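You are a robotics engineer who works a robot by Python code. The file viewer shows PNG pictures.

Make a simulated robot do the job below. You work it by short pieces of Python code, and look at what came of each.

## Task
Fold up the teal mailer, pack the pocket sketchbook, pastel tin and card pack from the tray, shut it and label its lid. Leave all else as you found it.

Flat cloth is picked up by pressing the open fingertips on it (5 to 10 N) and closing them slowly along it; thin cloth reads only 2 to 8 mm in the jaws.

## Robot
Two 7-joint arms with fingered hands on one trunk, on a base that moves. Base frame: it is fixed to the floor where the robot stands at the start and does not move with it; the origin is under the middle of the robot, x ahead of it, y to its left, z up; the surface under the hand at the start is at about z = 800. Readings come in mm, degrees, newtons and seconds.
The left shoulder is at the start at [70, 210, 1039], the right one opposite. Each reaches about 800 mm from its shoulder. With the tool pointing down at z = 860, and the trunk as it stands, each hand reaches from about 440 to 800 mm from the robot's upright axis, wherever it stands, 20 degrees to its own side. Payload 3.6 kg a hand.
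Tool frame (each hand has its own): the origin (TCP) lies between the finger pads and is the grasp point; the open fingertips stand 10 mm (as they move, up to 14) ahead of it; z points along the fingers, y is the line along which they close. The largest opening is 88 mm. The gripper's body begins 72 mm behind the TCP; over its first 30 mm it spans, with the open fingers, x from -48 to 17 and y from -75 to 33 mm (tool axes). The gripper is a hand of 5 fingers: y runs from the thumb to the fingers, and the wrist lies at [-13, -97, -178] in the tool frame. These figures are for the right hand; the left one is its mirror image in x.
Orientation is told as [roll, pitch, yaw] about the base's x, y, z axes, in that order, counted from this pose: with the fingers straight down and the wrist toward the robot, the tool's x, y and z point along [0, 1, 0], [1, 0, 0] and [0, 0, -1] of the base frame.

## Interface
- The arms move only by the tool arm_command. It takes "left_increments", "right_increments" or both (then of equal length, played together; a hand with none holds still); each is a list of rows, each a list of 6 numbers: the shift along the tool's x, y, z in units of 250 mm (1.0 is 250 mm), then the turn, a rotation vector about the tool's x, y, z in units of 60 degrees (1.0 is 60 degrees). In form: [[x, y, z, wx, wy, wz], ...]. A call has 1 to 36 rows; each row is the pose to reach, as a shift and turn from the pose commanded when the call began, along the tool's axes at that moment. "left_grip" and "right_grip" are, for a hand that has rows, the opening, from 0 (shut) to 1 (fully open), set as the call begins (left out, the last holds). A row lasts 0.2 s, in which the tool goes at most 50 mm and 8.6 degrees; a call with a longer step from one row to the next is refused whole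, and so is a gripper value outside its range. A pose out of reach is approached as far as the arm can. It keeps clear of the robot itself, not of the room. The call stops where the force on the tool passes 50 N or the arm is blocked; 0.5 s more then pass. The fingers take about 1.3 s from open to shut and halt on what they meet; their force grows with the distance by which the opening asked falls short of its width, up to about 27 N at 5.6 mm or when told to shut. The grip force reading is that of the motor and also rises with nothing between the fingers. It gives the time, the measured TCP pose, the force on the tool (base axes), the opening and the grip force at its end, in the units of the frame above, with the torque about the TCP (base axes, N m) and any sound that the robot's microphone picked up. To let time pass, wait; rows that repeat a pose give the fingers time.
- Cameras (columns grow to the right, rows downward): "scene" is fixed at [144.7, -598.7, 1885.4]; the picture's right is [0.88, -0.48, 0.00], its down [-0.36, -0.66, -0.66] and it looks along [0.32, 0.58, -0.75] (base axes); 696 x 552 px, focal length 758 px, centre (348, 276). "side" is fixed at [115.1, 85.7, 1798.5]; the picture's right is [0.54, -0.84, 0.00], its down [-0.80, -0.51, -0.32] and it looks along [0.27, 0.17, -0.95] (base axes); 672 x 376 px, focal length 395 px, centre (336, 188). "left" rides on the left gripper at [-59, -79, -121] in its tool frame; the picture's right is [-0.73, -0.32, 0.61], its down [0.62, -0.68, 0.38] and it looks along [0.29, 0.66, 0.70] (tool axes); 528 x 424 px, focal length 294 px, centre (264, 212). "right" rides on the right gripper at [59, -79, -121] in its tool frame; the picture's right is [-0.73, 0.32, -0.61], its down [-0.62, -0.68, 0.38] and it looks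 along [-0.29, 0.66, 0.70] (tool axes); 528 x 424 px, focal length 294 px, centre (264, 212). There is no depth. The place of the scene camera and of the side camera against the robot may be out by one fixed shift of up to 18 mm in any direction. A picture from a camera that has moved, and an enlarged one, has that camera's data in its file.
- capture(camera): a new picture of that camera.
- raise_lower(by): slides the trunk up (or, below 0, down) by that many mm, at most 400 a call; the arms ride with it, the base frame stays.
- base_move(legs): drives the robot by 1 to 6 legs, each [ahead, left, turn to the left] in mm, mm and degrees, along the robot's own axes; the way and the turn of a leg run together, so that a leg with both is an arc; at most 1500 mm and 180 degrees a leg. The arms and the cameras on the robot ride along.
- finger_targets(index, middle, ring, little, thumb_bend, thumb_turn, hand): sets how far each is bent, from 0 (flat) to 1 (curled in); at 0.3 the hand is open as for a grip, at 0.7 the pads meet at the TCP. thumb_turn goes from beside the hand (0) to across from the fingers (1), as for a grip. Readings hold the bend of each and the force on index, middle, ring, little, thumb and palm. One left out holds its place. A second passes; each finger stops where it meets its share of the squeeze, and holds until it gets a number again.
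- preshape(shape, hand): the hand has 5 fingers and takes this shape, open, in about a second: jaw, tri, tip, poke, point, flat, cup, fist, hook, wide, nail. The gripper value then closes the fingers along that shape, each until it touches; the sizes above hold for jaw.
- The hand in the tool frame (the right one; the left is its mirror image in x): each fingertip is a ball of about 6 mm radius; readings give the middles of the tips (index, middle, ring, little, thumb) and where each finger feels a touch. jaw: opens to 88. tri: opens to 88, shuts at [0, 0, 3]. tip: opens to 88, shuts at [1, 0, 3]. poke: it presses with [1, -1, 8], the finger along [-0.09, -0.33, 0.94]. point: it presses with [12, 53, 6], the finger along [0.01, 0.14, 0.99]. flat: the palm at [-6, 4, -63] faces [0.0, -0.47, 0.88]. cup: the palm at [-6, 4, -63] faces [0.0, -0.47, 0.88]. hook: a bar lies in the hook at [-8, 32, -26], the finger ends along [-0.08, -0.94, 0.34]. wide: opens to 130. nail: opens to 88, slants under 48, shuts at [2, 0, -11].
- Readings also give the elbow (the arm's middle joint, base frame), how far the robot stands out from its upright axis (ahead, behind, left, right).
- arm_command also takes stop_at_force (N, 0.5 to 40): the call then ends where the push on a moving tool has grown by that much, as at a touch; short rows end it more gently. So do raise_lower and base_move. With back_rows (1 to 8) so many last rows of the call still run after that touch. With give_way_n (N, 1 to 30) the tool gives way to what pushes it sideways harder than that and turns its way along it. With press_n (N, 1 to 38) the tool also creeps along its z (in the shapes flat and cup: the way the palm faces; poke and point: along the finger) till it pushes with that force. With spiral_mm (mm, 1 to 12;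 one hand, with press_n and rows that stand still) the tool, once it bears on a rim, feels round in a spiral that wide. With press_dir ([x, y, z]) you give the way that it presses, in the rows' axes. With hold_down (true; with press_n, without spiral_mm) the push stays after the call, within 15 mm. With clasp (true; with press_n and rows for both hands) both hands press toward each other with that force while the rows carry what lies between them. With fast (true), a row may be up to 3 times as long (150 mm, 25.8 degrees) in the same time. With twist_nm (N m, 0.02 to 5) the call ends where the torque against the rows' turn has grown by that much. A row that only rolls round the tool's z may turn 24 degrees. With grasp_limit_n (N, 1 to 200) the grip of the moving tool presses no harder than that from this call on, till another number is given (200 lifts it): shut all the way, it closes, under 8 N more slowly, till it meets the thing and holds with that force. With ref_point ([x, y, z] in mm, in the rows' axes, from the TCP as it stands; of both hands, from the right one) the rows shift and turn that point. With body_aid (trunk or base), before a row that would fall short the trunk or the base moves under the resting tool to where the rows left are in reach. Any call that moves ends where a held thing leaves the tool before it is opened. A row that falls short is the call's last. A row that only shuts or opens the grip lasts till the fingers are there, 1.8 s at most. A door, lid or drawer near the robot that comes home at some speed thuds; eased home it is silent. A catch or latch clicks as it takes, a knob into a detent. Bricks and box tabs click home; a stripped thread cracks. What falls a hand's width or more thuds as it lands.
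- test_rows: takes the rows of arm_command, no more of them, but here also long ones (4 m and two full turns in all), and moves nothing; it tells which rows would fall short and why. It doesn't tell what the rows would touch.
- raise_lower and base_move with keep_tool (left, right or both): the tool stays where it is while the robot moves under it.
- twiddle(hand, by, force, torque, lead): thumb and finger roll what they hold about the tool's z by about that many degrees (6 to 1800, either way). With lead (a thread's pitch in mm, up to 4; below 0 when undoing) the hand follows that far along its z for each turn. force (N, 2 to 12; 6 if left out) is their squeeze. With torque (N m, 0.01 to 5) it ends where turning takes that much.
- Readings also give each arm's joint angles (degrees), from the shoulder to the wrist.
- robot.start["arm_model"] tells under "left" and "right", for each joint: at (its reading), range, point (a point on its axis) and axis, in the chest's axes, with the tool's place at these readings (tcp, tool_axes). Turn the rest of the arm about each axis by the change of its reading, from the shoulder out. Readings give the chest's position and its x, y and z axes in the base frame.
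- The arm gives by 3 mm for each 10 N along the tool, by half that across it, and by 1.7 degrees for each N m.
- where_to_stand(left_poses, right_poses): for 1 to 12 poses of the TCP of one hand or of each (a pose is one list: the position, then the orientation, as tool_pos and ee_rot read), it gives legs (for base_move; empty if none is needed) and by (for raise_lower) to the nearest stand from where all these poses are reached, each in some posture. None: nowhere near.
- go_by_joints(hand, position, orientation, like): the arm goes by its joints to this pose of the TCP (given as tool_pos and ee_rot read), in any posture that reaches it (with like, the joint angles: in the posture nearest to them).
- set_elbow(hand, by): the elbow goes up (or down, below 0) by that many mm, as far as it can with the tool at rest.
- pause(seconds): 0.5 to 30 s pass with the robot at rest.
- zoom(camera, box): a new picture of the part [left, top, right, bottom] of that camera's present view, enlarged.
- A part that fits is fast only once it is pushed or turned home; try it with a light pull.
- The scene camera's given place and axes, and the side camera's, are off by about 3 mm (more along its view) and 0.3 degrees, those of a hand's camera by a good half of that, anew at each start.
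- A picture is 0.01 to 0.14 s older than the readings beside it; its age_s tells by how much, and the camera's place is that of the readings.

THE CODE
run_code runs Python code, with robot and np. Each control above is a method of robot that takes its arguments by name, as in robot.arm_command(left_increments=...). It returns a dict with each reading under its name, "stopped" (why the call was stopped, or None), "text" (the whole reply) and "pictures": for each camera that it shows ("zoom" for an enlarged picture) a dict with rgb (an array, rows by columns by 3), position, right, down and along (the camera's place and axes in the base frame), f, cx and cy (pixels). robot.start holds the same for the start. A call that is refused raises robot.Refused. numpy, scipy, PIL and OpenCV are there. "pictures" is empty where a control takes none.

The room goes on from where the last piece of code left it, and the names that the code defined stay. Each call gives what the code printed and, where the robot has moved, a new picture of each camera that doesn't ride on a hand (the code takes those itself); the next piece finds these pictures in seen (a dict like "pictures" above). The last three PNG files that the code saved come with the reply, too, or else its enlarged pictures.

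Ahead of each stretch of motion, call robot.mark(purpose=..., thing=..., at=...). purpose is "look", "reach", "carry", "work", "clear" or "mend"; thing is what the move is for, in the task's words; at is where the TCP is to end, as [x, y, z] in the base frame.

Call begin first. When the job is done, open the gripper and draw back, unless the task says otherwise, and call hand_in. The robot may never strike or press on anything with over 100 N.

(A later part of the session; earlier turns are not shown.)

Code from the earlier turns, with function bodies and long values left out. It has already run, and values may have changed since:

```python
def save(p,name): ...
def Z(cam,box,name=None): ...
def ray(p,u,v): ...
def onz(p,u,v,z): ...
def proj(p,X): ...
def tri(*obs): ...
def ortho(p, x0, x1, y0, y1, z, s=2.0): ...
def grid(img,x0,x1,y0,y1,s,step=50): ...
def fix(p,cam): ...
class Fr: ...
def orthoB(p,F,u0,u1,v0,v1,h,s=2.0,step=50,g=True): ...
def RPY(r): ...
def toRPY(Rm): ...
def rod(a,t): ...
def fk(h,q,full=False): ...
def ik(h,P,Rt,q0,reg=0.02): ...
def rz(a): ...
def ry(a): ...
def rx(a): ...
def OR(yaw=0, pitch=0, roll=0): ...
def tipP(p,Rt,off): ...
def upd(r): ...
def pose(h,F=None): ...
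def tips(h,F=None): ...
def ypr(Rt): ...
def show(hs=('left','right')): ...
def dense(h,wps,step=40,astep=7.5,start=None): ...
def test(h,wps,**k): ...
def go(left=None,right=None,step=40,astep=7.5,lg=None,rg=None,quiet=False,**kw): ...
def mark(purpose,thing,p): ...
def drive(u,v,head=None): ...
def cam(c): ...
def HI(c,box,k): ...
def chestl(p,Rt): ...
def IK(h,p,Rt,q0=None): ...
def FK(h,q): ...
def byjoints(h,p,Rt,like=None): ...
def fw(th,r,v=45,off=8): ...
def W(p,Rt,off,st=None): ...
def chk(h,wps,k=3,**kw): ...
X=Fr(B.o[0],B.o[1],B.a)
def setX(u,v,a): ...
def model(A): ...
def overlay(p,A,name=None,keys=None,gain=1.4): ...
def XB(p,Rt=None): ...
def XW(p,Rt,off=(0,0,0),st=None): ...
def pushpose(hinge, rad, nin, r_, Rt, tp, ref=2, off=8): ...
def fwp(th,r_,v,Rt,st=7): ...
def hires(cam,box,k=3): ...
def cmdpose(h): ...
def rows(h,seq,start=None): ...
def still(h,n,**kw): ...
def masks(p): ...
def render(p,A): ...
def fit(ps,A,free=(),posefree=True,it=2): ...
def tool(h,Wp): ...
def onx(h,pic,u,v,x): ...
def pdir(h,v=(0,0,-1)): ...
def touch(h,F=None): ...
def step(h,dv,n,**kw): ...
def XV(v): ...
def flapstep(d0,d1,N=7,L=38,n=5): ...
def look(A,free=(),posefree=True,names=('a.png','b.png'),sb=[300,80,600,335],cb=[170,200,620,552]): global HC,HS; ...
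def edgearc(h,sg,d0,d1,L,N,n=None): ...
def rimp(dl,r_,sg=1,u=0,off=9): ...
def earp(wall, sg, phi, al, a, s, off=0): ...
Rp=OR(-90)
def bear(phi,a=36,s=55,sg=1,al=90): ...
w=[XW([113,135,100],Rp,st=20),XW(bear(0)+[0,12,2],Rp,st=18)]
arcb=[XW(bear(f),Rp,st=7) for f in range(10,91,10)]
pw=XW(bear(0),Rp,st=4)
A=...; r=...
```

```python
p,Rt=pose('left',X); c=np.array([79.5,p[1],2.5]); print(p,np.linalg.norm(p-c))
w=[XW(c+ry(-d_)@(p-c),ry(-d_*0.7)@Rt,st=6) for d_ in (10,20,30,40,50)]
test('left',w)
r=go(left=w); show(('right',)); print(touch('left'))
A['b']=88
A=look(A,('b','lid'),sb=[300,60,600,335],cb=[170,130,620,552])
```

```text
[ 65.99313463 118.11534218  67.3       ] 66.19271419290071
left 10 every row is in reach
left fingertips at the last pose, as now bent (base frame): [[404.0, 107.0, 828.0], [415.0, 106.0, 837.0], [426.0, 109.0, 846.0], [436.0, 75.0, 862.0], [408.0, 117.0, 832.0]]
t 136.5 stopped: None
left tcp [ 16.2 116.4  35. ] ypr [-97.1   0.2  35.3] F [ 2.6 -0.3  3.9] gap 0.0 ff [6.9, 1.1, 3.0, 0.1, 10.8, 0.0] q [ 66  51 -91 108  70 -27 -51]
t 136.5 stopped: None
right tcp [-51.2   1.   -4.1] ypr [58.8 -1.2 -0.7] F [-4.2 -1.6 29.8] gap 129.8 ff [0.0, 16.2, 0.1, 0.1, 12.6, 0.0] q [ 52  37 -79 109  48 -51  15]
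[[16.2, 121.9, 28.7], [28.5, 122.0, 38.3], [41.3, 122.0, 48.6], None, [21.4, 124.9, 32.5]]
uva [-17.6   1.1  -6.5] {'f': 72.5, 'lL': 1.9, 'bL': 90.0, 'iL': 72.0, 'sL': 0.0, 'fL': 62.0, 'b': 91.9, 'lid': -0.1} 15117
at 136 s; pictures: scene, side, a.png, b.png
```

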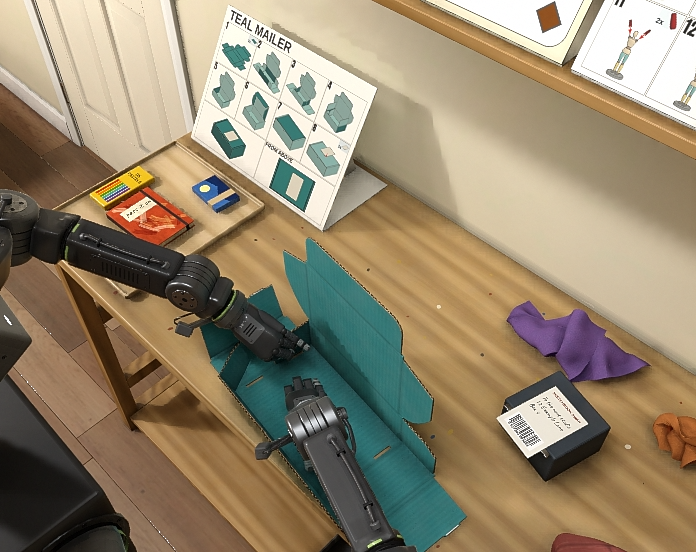

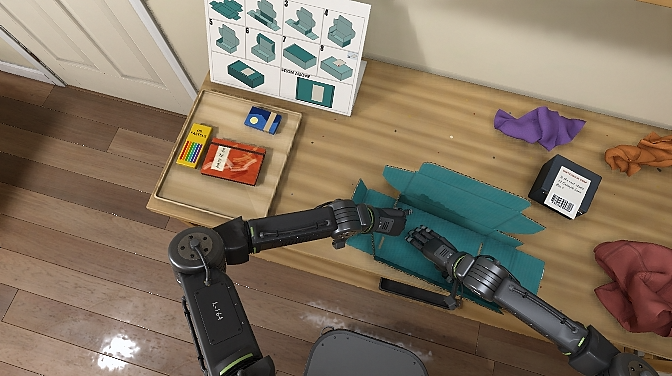

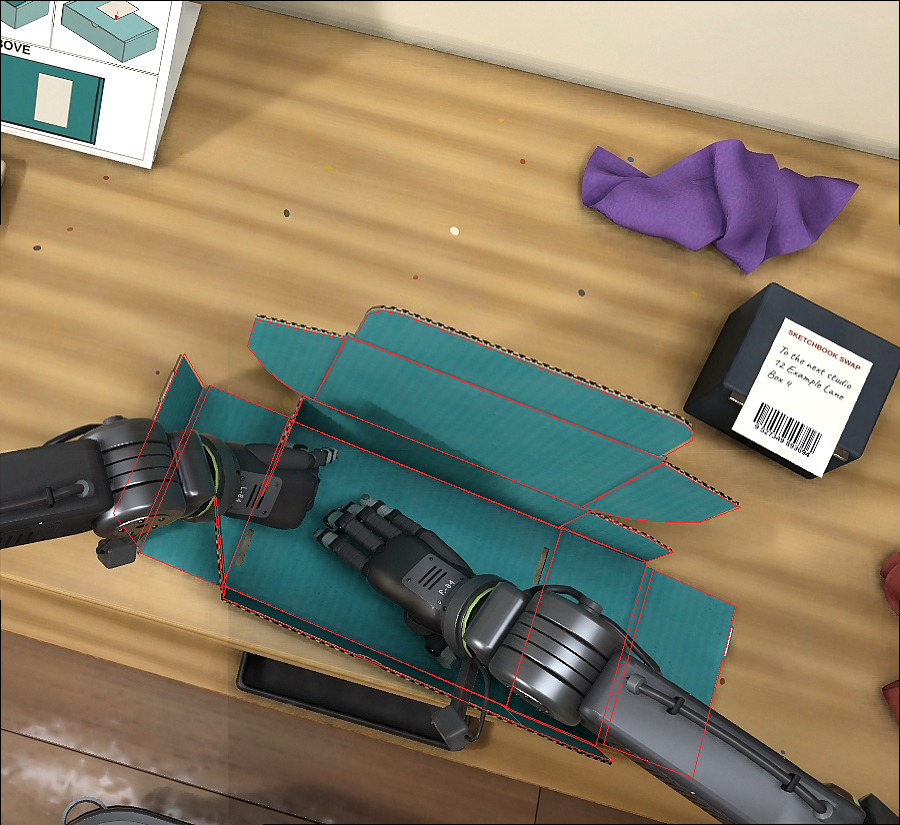

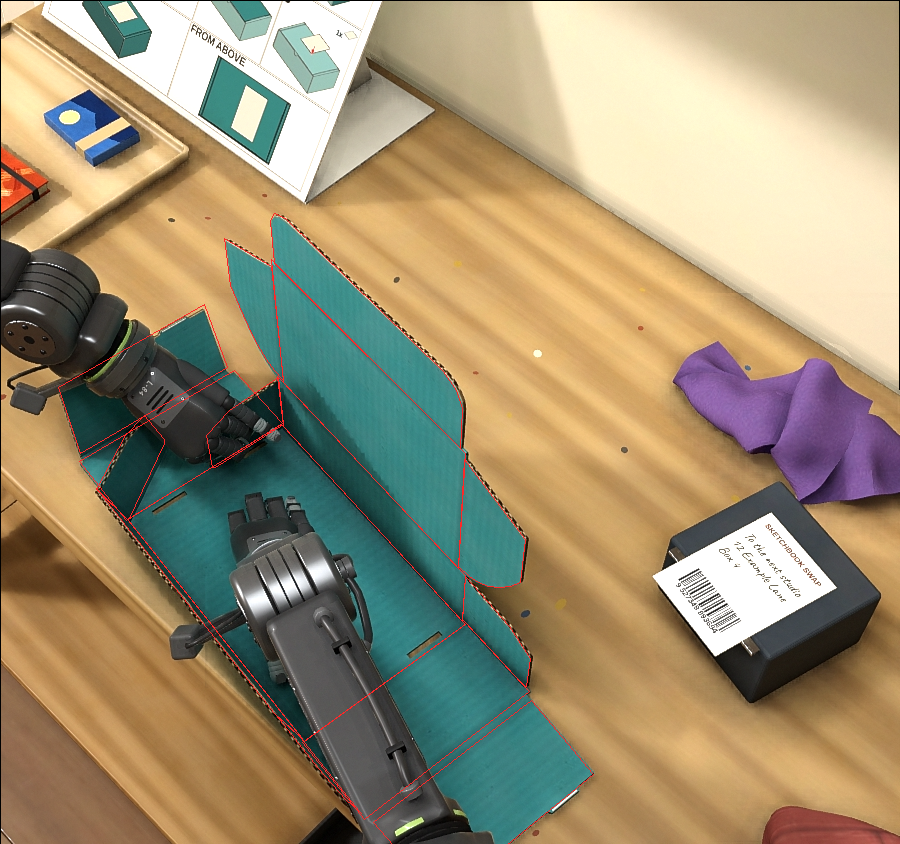

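```python
p,Rt=pose('left',X); c=np.array([79.5,p[1],2.5])
w=[XW(c+ry(d_)@(p-c)+[0,d_*0.3,0],ry(d_*0.8)@Rt,st=9) for d_ in (13,26,38)]
mark('clear','teal mailer back wall',w[-1][0])
r=go(left=w)
p,Rt=pose('left',X)
r=go(left=[XW(p+[0,4,0],Rt)]*2+[XW(p+[0,12,4],Rt,st=5),XW(p+[-15,30,55],OR(-88),st=18),XW([0,215,125],OR(-85,-5),st=35)],lg=0.7)
A['b']=45; A['bL']=57
A=look(A,('b','lid'),sb=[300,60,600,335],cb=[170,130,620,552])
```

```text
t 138.4 stopped: None
left tcp [ 50.6 122.8  62.9] ypr [-97.6  -0.2   4.3] F [ 1.9 -2.9 -1.7] gap 0.6 ff [6.6, 2.1, 5.2, 0.1, 12.1, 0.0] q [ 74  37 -86  78 112 -60 -69]
t 141.1 stopped: None
left tcp [  6.1 214.  123.8] ypr [-91.1  -4.8   0.4] F [-0.  -0.1  0.4] gap 61.2 ff [0.0, 0.1, 0.1, 0.0, 0.1, 0.0] q [ 77  56 -83  91 120 -65 -67]
uva [-17.9   1.6  -6.4] {'f': 72.5, 'lL': 1.9, 'bL': 57.0, 'iL': 72.0, 'sL': 0.0, 'fL': 62.0, 'b': 30.1, 'lid': 0.1} 16779
at 141 s; pictures: scene, side, a.png, b.png
```

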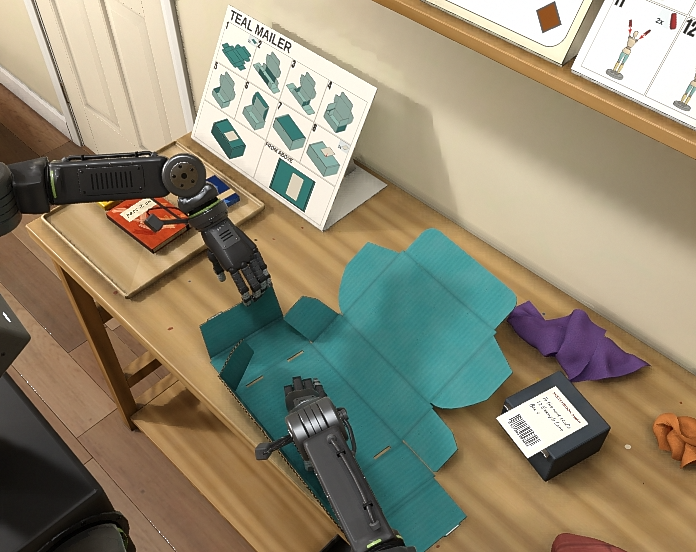

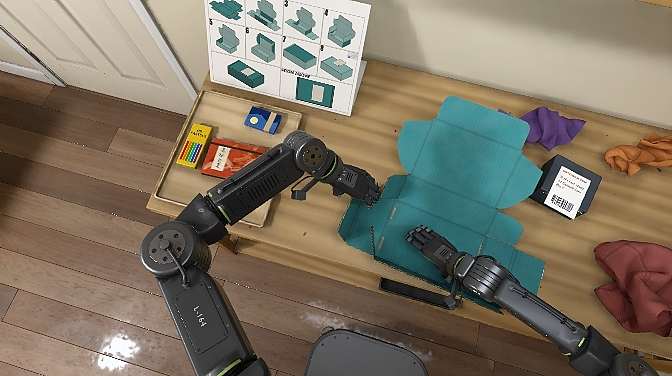

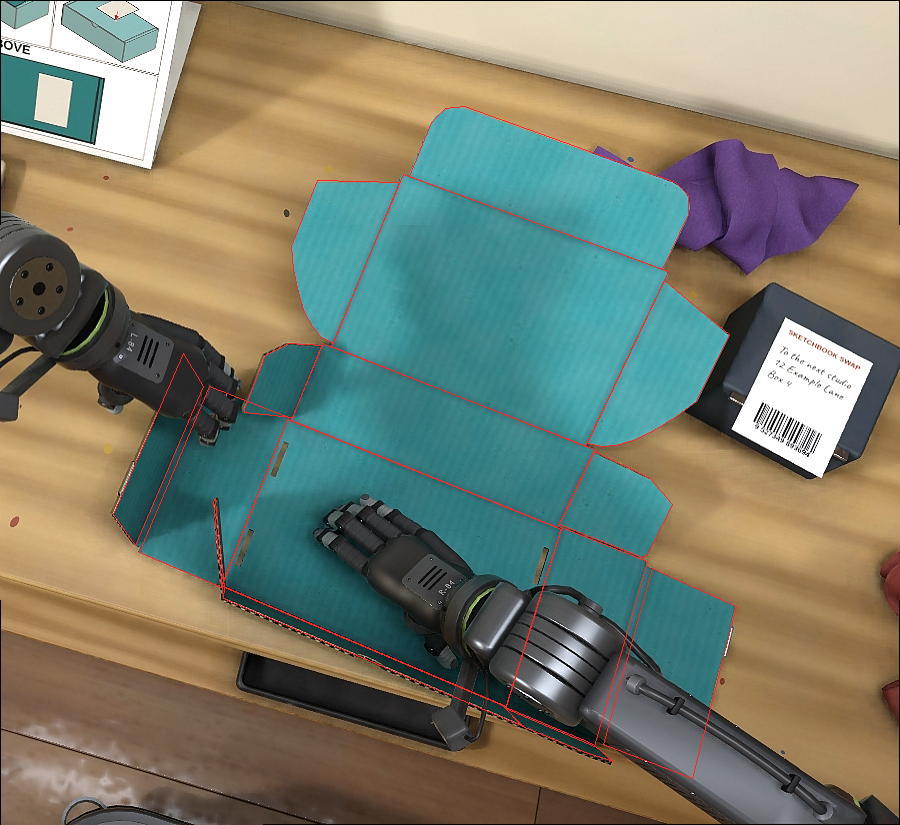

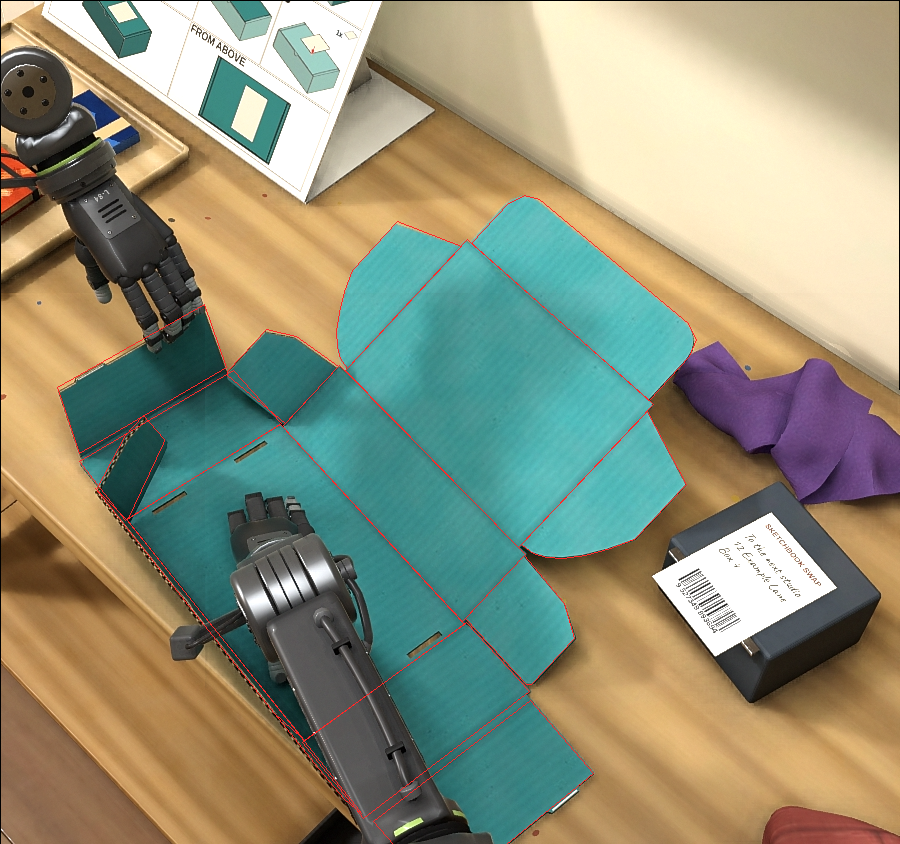

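```python
mark('reach','teal mailer side wall',XB([-12,290,0]))
r=upd(robot.preshape(hand='left',shape='wide'))
MW=np.array([9,72,-11.5]); Rw=OR(-87,3)
w=[XW([-4,240,120],OR(-87,0),MW,35),XW([-2,262,70],Rw,MW,30),XW([0,232,18],Rw,MW,25),XW([0,219,8],Rw,MW,7)]
test('left',w); r=go(left=w,lg=1); print(r['left_fingertips']); print(tips('left',X).round(1))
r=step('left',XV([0,-2,0]),3,press_n=2,press_dir=pdir('left')); print(tips('left',X).round(1),touch('left'))
pz=proj(cam('scene'),X.w([0,210,20])); Z('scene',[pz[0]-70,pz[1]-65,pz[0]+70,pz[1]+45],'b.png'); save(cam('left'),'a.png')
```

```text
left 11 every row is in reach
left fingertips at the last pose, as now bent (base frame): [[356.0, 202.0, 809.0], [370.0, 205.0, 807.0], [383.0, 208.0, 810.0], [395.0, 218.0, 825.0], [332.0, 340.0, 815.0]]
t 144.8 stopped: None
left tcp [  1.5 293.4   0.4] ypr [-93.3   2.8   0. ] F [1.1 0.5 0.9] gap 130.2 ff [0.1, 0.8, 0.1, 0.0, 0.0, 0.0] q [ 68  55 -88  78 117 -63 -84]
[[-5.6, 71.0, -12.8], [8.9, 70.6, -12.0], [23.0, 71.1, -13.8], [37.8, 65.1, -31.1], [0.0, -70.8, -12.9]]
[[-15.1 220.5   9.7]
 [ -0.7 221.7   8.9]
 [ 13.5 221.9  10.7]
 [ 27.9 227.9  28.3]
 [-17.3 362.2  16.7]]
t 145.8 stopped: None
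left tcp [  0.7 291.6  -1.8] ypr [-93.3   2.7   0. ] F [ 0.3  0.4 -0.1] gap 130.2 ff [0.0, 1.4, 0.0, 0.0, 0.0, 0.0] q [ 67  55 -88  78 117 -63 -84]
[[-15.7 218.6   7.6]
 [ -1.3 219.8   6.9]
 [ 12.8 220.    8.6]
 [ 27.3 226.   26.2]
 [-17.9 360.3  14.4]] [None, [-1.1, 210.6, 23.3], None, None, None]
at 146 s; pictures: scene, side, b.png, a.png
```

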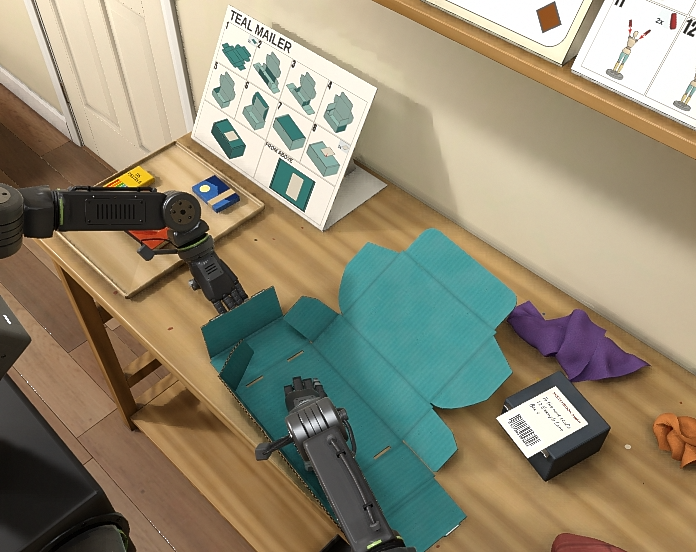

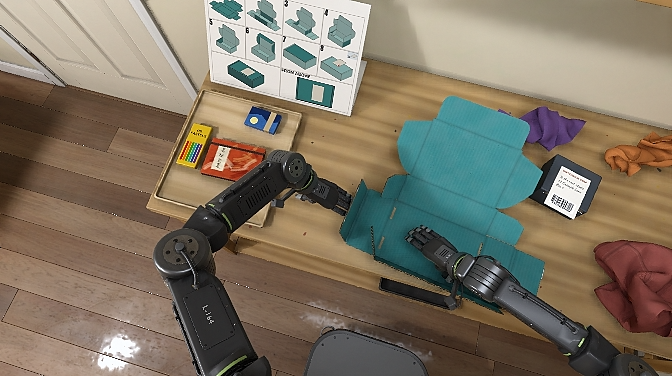

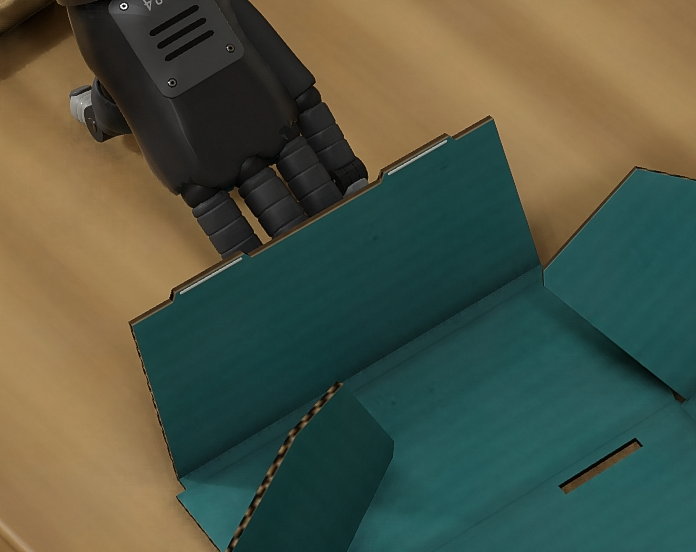

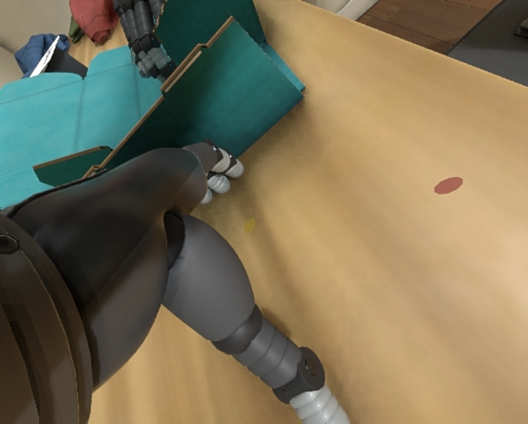

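```python
Rw=OR(-87,20); MF=np.array([9.3,89.2,-17.0])
mark('mend','teal mailer side wall',XB([0,300,10]))
go(left=[XW([0,221,12],Rw,MF,10)])
r=upd(robot.finger_targets(hand='left',index=0,middle=0,ring=0,little=0)); print(r['left_fingertips']); print(tips('left',X).round(1))
mark('reach','teal mailer side wall',XB([0,290,20]))
r=step('left',XV([0,-4,-3.5]),4,press_n=2.5,press_dir=pdir('left')); print(tips('left',X).round(1),touch('left'))
pz=proj(cam('scene'),X.w([0,210,20])); Z('left',[130,70,330,230],'a.png')
```

```text
t 147.3 stopped: None
left tcp [  2.5 309.7  26.2] ypr [-93.6  20.1   0. ] F [-0.   0.7 -0.2] gap 130.3 ff [0.0, 0.0, 0.1, 0.1, 0.1, 0.1] q [ 76  55 -94  86  99 -67 -67]
[[-10.8, 80.3, -20.5], [9.0, 73.8, -7.7], [26.8, 76.7, -16.2], [45.1, 64.6, -31.5], [0.0, -70.8, -12.9]]
[[-21.2 225.5  17.7]
 [ -1.9 237.    7.9]
 [ 16.2 232.2  14.9]
 [ 34.1 239.2  33.5]
 [-17.5 370.3  62.8]]
t 150.2 stopped: None
left tcp [  2.1 306.7  21.7] ypr [-93.7  20.    0. ] F [0.3 0.8 0.9] gap 136.9 ff [0.0, 1.2, 0.0, 0.0, 0.0, 0.0] q [ 76  55 -94  86  99 -67 -66]
[[-2.130e+01  2.226e+02  1.350e+01]
 [-3.000e-01  2.198e+02  4.900e+00]
 [ 1.580e+01  2.234e+02  1.200e+01]
 [ 3.400e+01  2.362e+02  2.920e+01]
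 [-1.740e+01  3.675e+02  5.800e+01]] [None, [-0.4, 221.8, 0.4], None, None, None]
at 150 s; pictures: scene, side, a.png
```

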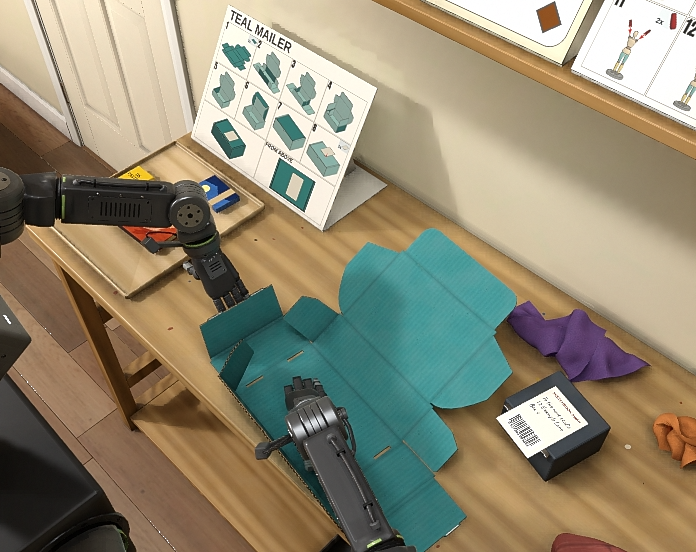

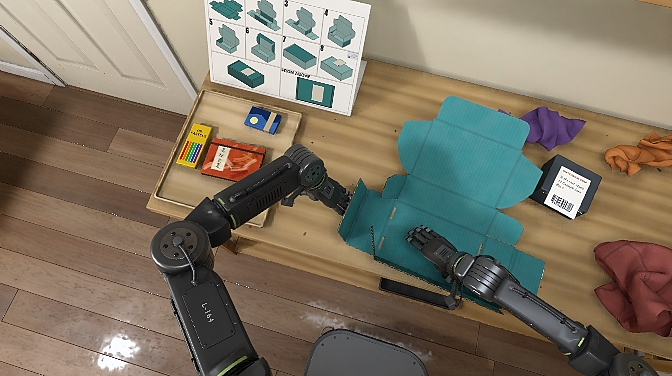

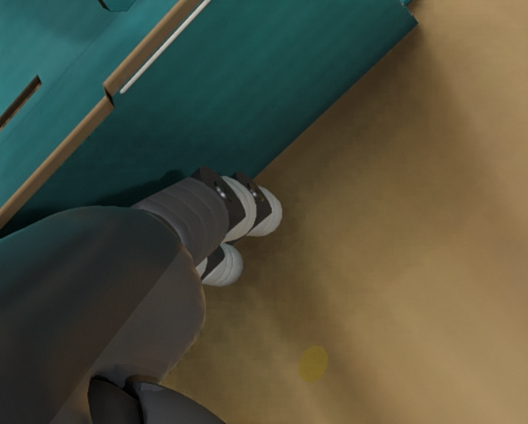

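```python
np.set_printoptions(suppress=True)
mark('work','teal mailer side wall',XB([0,200,100]))
r=step('left',XV([0,-15,0]),5,press_n=2,press_dir=pdir('left')); print(tips('left',X).round(1),touch('left'))
Z('left',[130,70,330,230],'a.png'); Z('scene',[pz[0]-70,pz[1]-65,pz[0]+70,pz[1]+45],'b.png')
```

```text
t 151.9 stopped: None
left tcp [  0.7 293.8  22.9] ypr [-93.7  19.5   0.1] F [-1.7  8.1  7.8] gap 136.0 ff [2.0, 9.5, 1.6, 0.1, 0.1, 0.1] q [ 76  54 -94  87  98 -66 -65]
[[-20.2 211.3  14.3]
 [ -0.3 210.1   4.8]
 [ 16.2 211.   14.3]
 [ 33.9 222.2  31.9]
 [-17.3 354.8  58.7]] [[-17.1, 205.0, 11.7], [-1.3, 209.3, 2.3], [13.9, 204.7, 10.2], None, None]
at 152 s; pictures: scene, side, a.png, b.png
```

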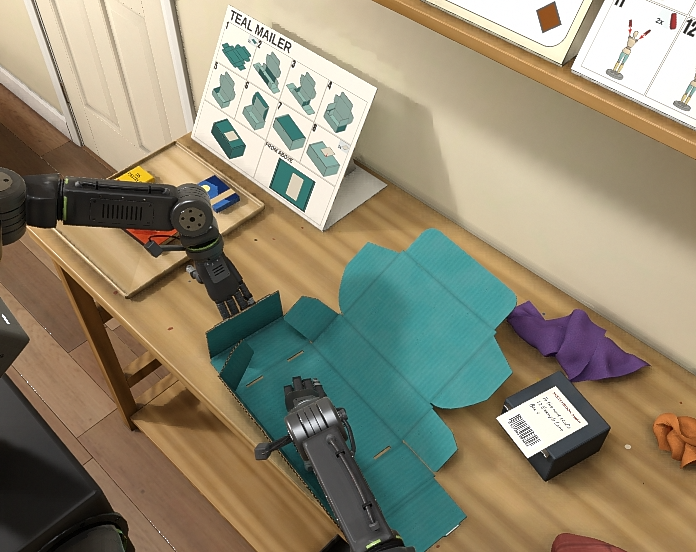

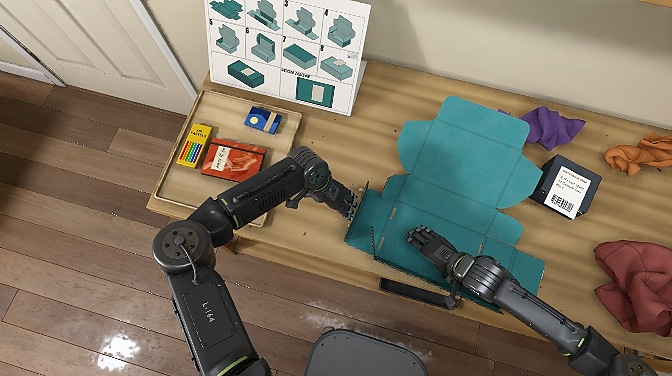

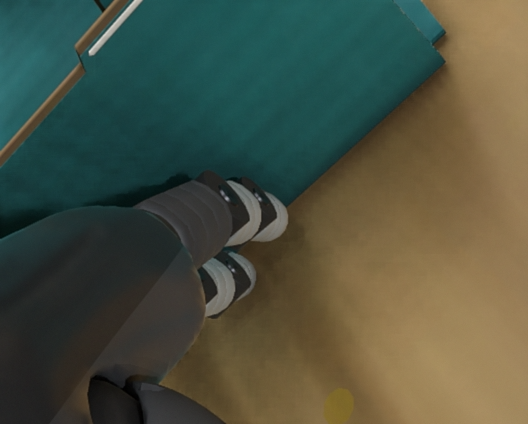

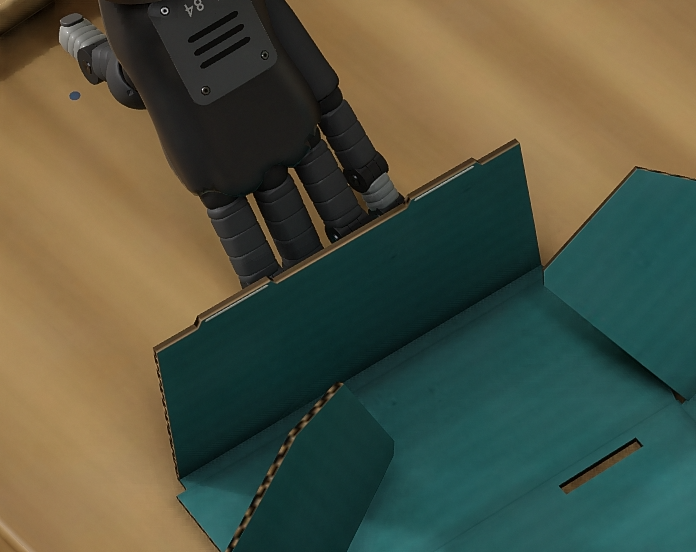

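```python
def edgearc(h,sg,d0,d1,L,N,n=None,k=4):
    a0,a1=np.radians([d0,d1]); am=(a0+a1)/2; n=n or int(np.ceil(L*abs(a1-a0)/6)); Rt=pose(h)[1]
    rw=[np.r_[Rt.T@XV(L*np.array([0,sg*(np.cos(a)-np.cos(a0)),np.sin(a)-np.sin(a0)]))/250,0,0,0].tolist() for a in np.linspace(a0,a1,n+1)[1:]]
    r=upd(robot.arm_command(**{h+'_increments':rw},press_n=N,press_dir=pdir(h,XV([0,-sg*np.cos(am),-np.sin(am)]))))
    show((h,)); print('   tip',tips(h,X)[k].round(1),touch(h)); return r
r=edgearc('left',1,2,26,86,7,k=1)
Z('left',[130,70,330,230],'a.png'); Z('scene',[pz[0]-70,pz[1]-65,pz[0]+70,pz[1]+45],'b.png')
```

```text
t 154.2 stopped: None
left tcp [  0.3 283.9  53.4] ypr [-93.5  20.4  -0.1] F [0.7 4.  0.9] gap 136.3 ff [1.8, 1.9, 0.8, 0.0, 0.1, 0.1] q [ 79  54 -92  91  98 -70 -60]
   tip [ -1.1 205.7  31.9] [[-17.4, 195.2, 40.7], [-4.6, 200.4, 28.1], [14.8, 195.4, 40.4], None, None]
at 154 s; pictures: scene, side, a.png, b.png
```

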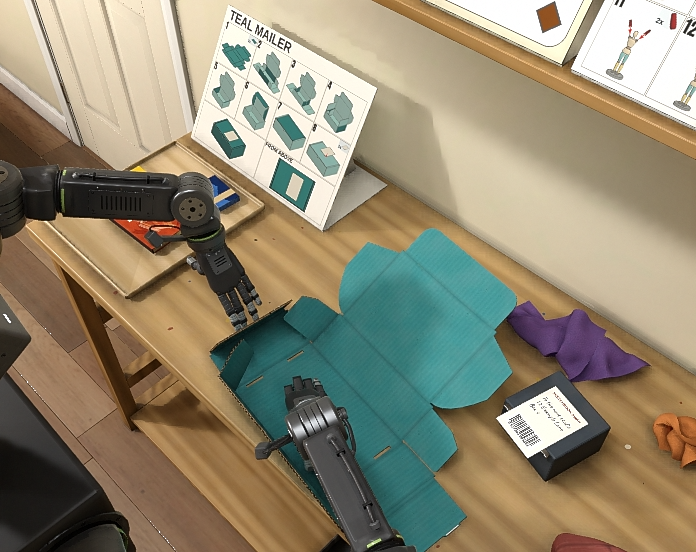

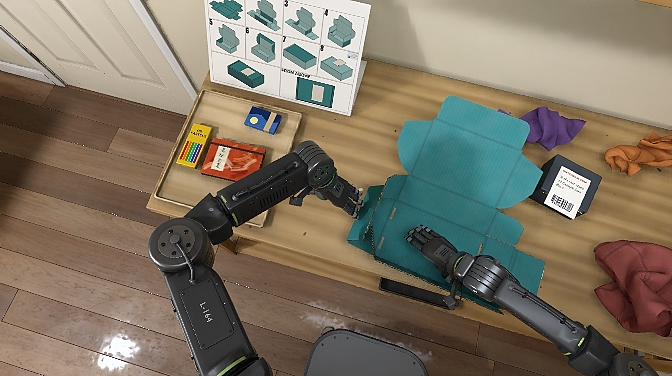

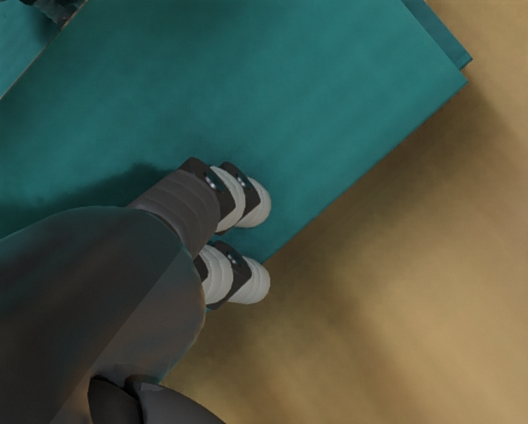

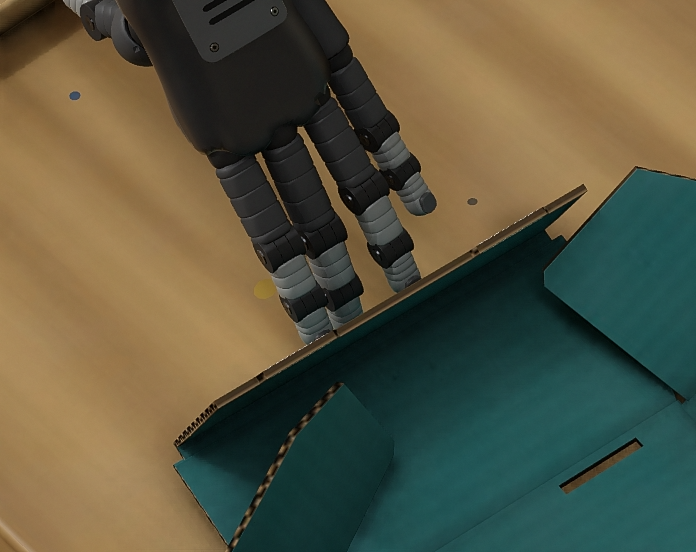

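```python
r=edgearc('left',1,21,48,86,7,k=1)
if sum(r['left_finger forces'])>2: r=edgearc('left',1,48,76,86,7,k=1)
A.update(sL=70,iL=85,fL=80,bL=75)
A=look(A,('sL','iL','b'),posefree=False)
Z('scene',[pz[0]-50,pz[1]-65,pz[0]+110,pz[1]+65],'c.png')
```

```text
t 156.6 stopped: None
left tcp [ -2.7 257.   86.4] ypr [-93.6  19.8   0. ] F [-1.   3.8  3. ] gap 138.4 ff [0.1, 4.9, 0.0, 0.0, 0.0, 0.1] q [ 81  53 -90  95  98 -73 -55]
   tip [  2.5 168.   71.4] [None, [-0.8, 163.8, 67.2], None, None, None]
t 158.9 stopped: None
left tcp [ -7.4 218.4 104.4] ypr [-93.4  19.8   0. ] F [0.7 2.4 2.6] gap 140.6 ff [0.0, 2.8, 0.1, 0.0, 0.1, 0.0] q [ 83  50 -89  97  98 -74 -48]
   tip [ -2.8 129.6  89.3] [None, [-7.2, 124.0, 85.4], None, None, None]
uva [-17.9   1.6  -6.4] {'f': 72.5, 'lL': 1.9, 'bL': 75.0, 'iL': 108.3, 'sL': 38.0, 'fL': 80.0, 'b': 23.5, 'lid': 0.1} 10698
at 159 s; pictures: scene, side, a.png, b.png, c.png
```

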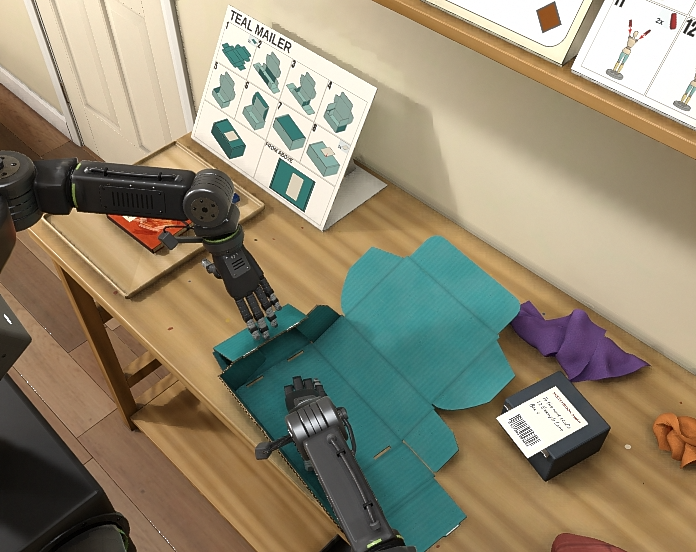

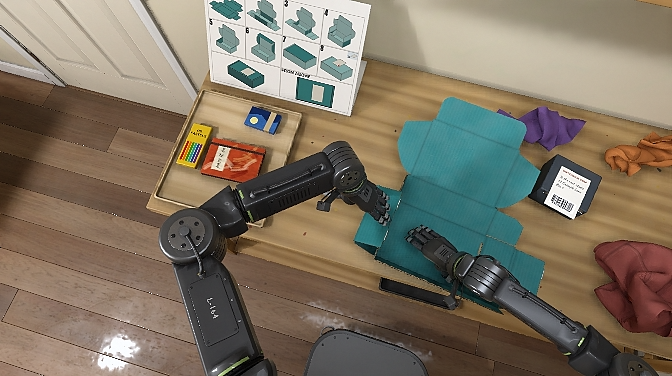

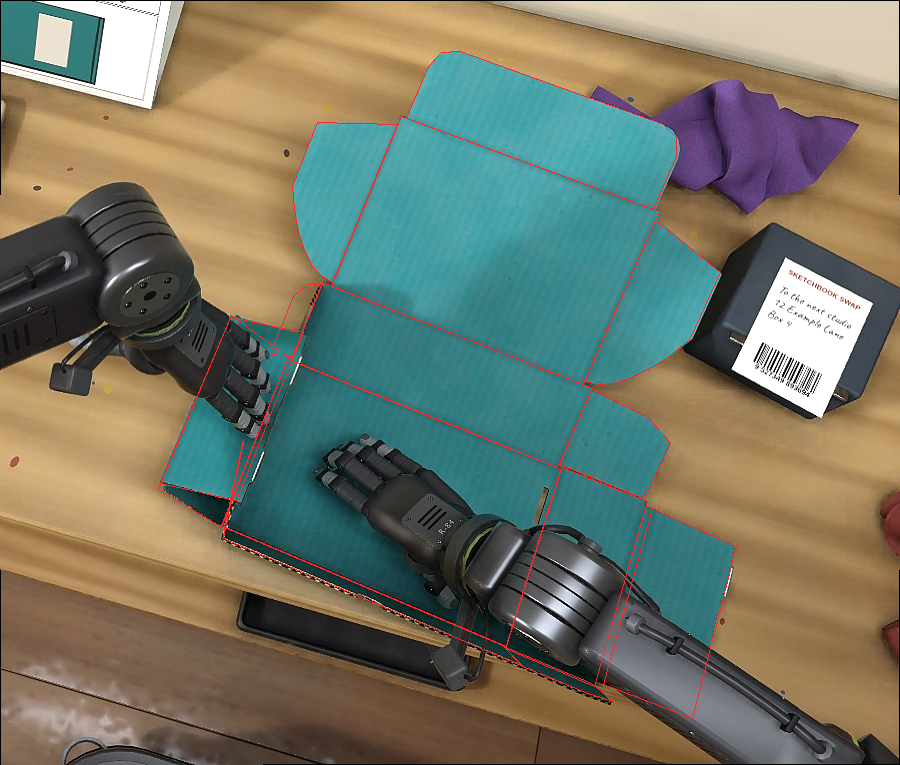

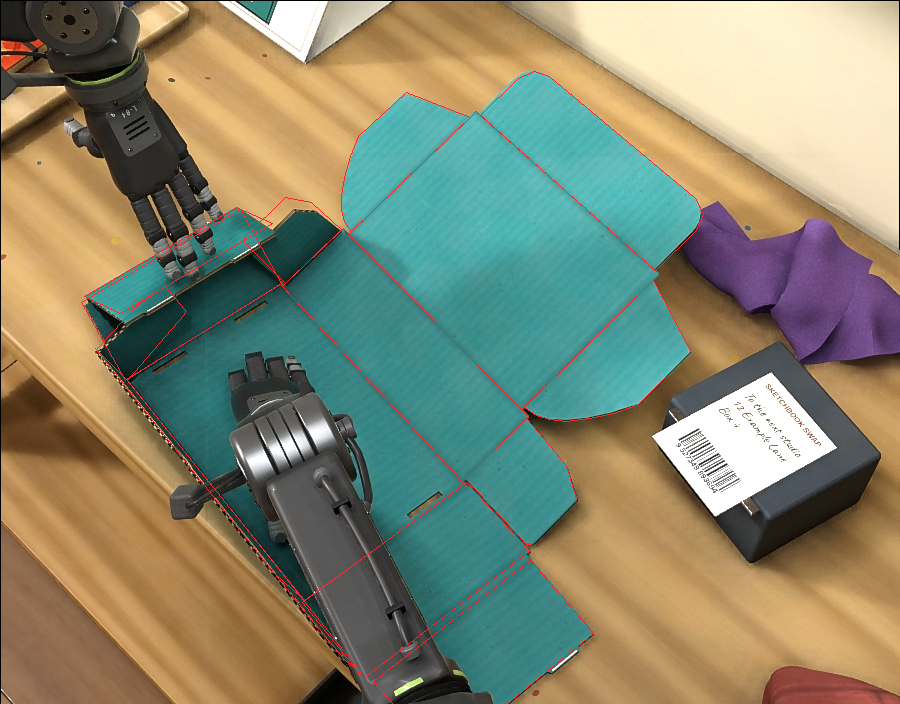

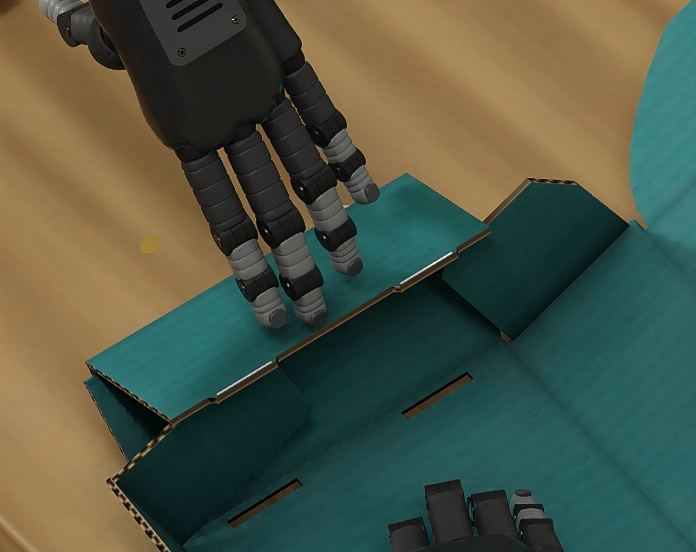

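```python
Rw=OR(-87,6)
w=[XW([-2,160,96],OR(-87,17),MF,20),XW([0,215,84],OR(-87,12),MF,25),XW([0,236,45],Rw,MF,22),XW([0,220,10],Rw,MF,16)]
mark('mend','teal mailer side wall',w[-1][0])
test('left',w); go(left=w); print(tips('left',X).round(1))
A.update(sL=16,iL=72,fL=62,bL=57)
A=look(A,('sL','iL','b'),posefree=False)
Z('left',[130,40,380,240],'c.png')
```

```text
left 11 every row is in reach
left fingertips at the last pose, as now bent (base frame): [[351.0, 205.0, 817.0], [366.0, 202.0, 811.0], [387.0, 215.0, 813.0], [402.0, 233.0, 828.0], [329.0, 359.0, 823.0]]
t 162.0 stopped: None
left tcp [  4.1 311.6   4.3] ypr [-93.8   5.9   0.1] F [-0.1  0.4  3.3] gap 140.6 ff [0.1, 2.7, 0.0, 0.1, 0.0, 0.0] q [ 69  56 -89  77 115 -65 -84]
[[-19.  224.9  19.3]
 [ -0.  217.8  13.5]
 [ 18.1 226.4  18.8]
 [ 35.3 243.7  30.6]
 [-16.2 379.6  24.4]]
uva [-17.9   1.6  -6.4] {'f': 72.5, 'lL': 1.9, 'bL': 57.0, 'iL': -0.6, 'sL': 3.1, 'fL': 62.0, 'b': 23.8, 'lid': 0.1} 11325
at 162 s; pictures: scene, side, a.png, b.png, c.png
```

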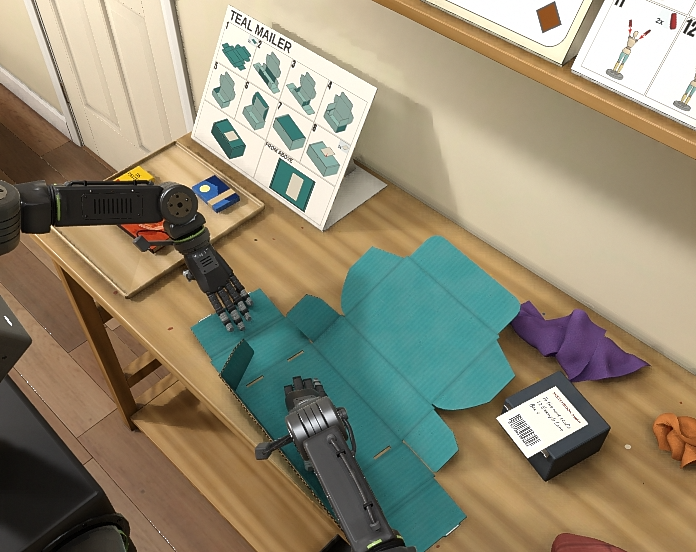

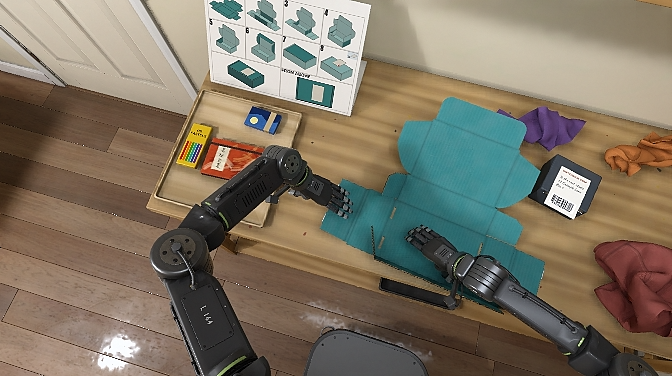

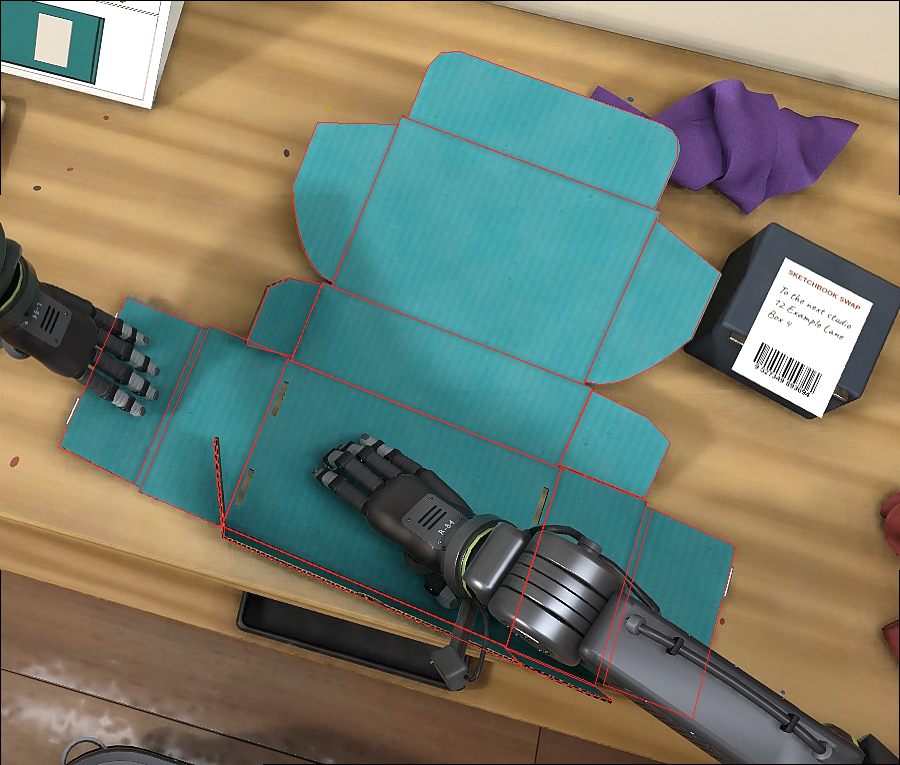

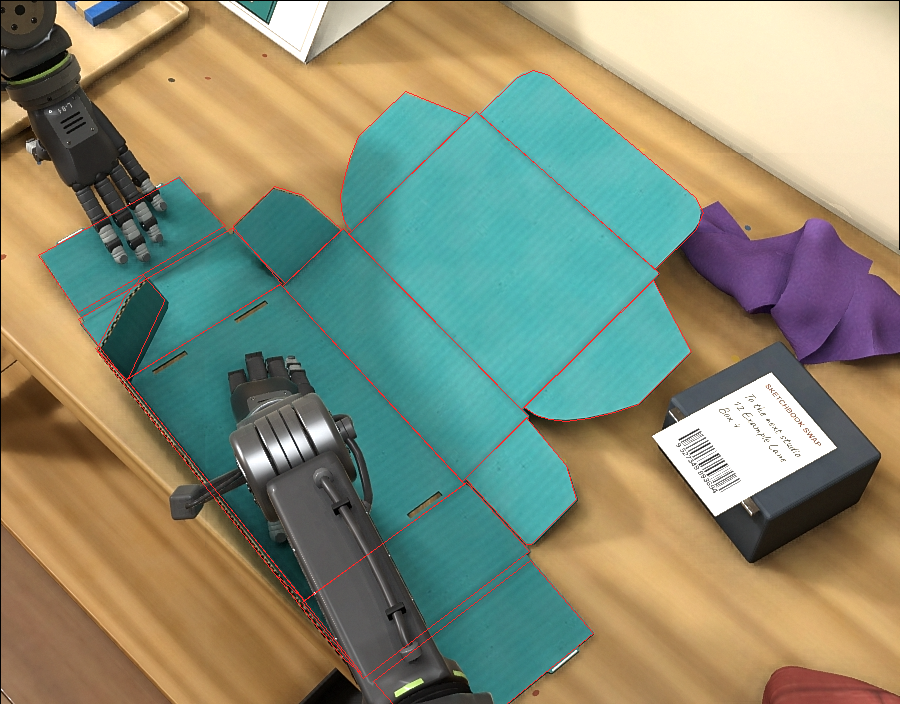

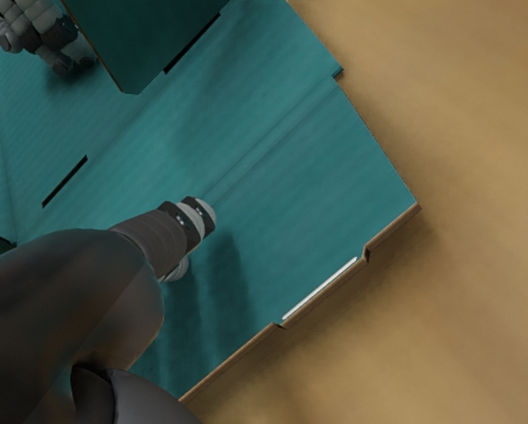

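```python
w=[XW([0,245,26],Rw,MF,16),XW([0,292,30],Rw,MF,20)]
mark('mend','teal mailer side wall',w[-1][0])
test('left',w); go(left=w); print(tips('left',X).round(1))
A.update(sL=10,iL=30)
A=look(A,('sL','iL'),posefree=False)
save(cam('left'),'c.png')
```

```text
left 5 every row is in reach
left fingertips at the last pose, as now bent (base frame): [[339.0, 275.0, 837.0], [359.0, 275.0, 828.0], [375.0, 284.0, 834.0], [389.0, 303.0, 848.0], [316.0, 429.0, 843.0]]
t 164.1 stopped: None
left tcp [ 10.5 382.8  22.4] ypr [-93.4   6.2  -0.3] F [-0.4  0.1 -0.1] gap 140.6 ff [0.0, 0.0, 0.0, 0.1, 0.1, 0.0] q [ 71  58 -88  67 118 -73 -94]
[[-19.9 296.2  37. ]
 [ -2.  292.2  28.6]
 [ 16.7 300.5  33.9]
 [ 34.3 315.3  48. ]
 [-18.2 450.9  42.9]]
uva [-17.9   1.6  -6.4] {'f': 72.5, 'lL': 1.9, 'bL': 57.0, 'iL': 44.1, 'sL': 3.2, 'fL': 62.0, 'b': 23.8, 'lid': 0.1} 11706
at 164 s; pictures: scene, side, a.png, b.png, c.png
```

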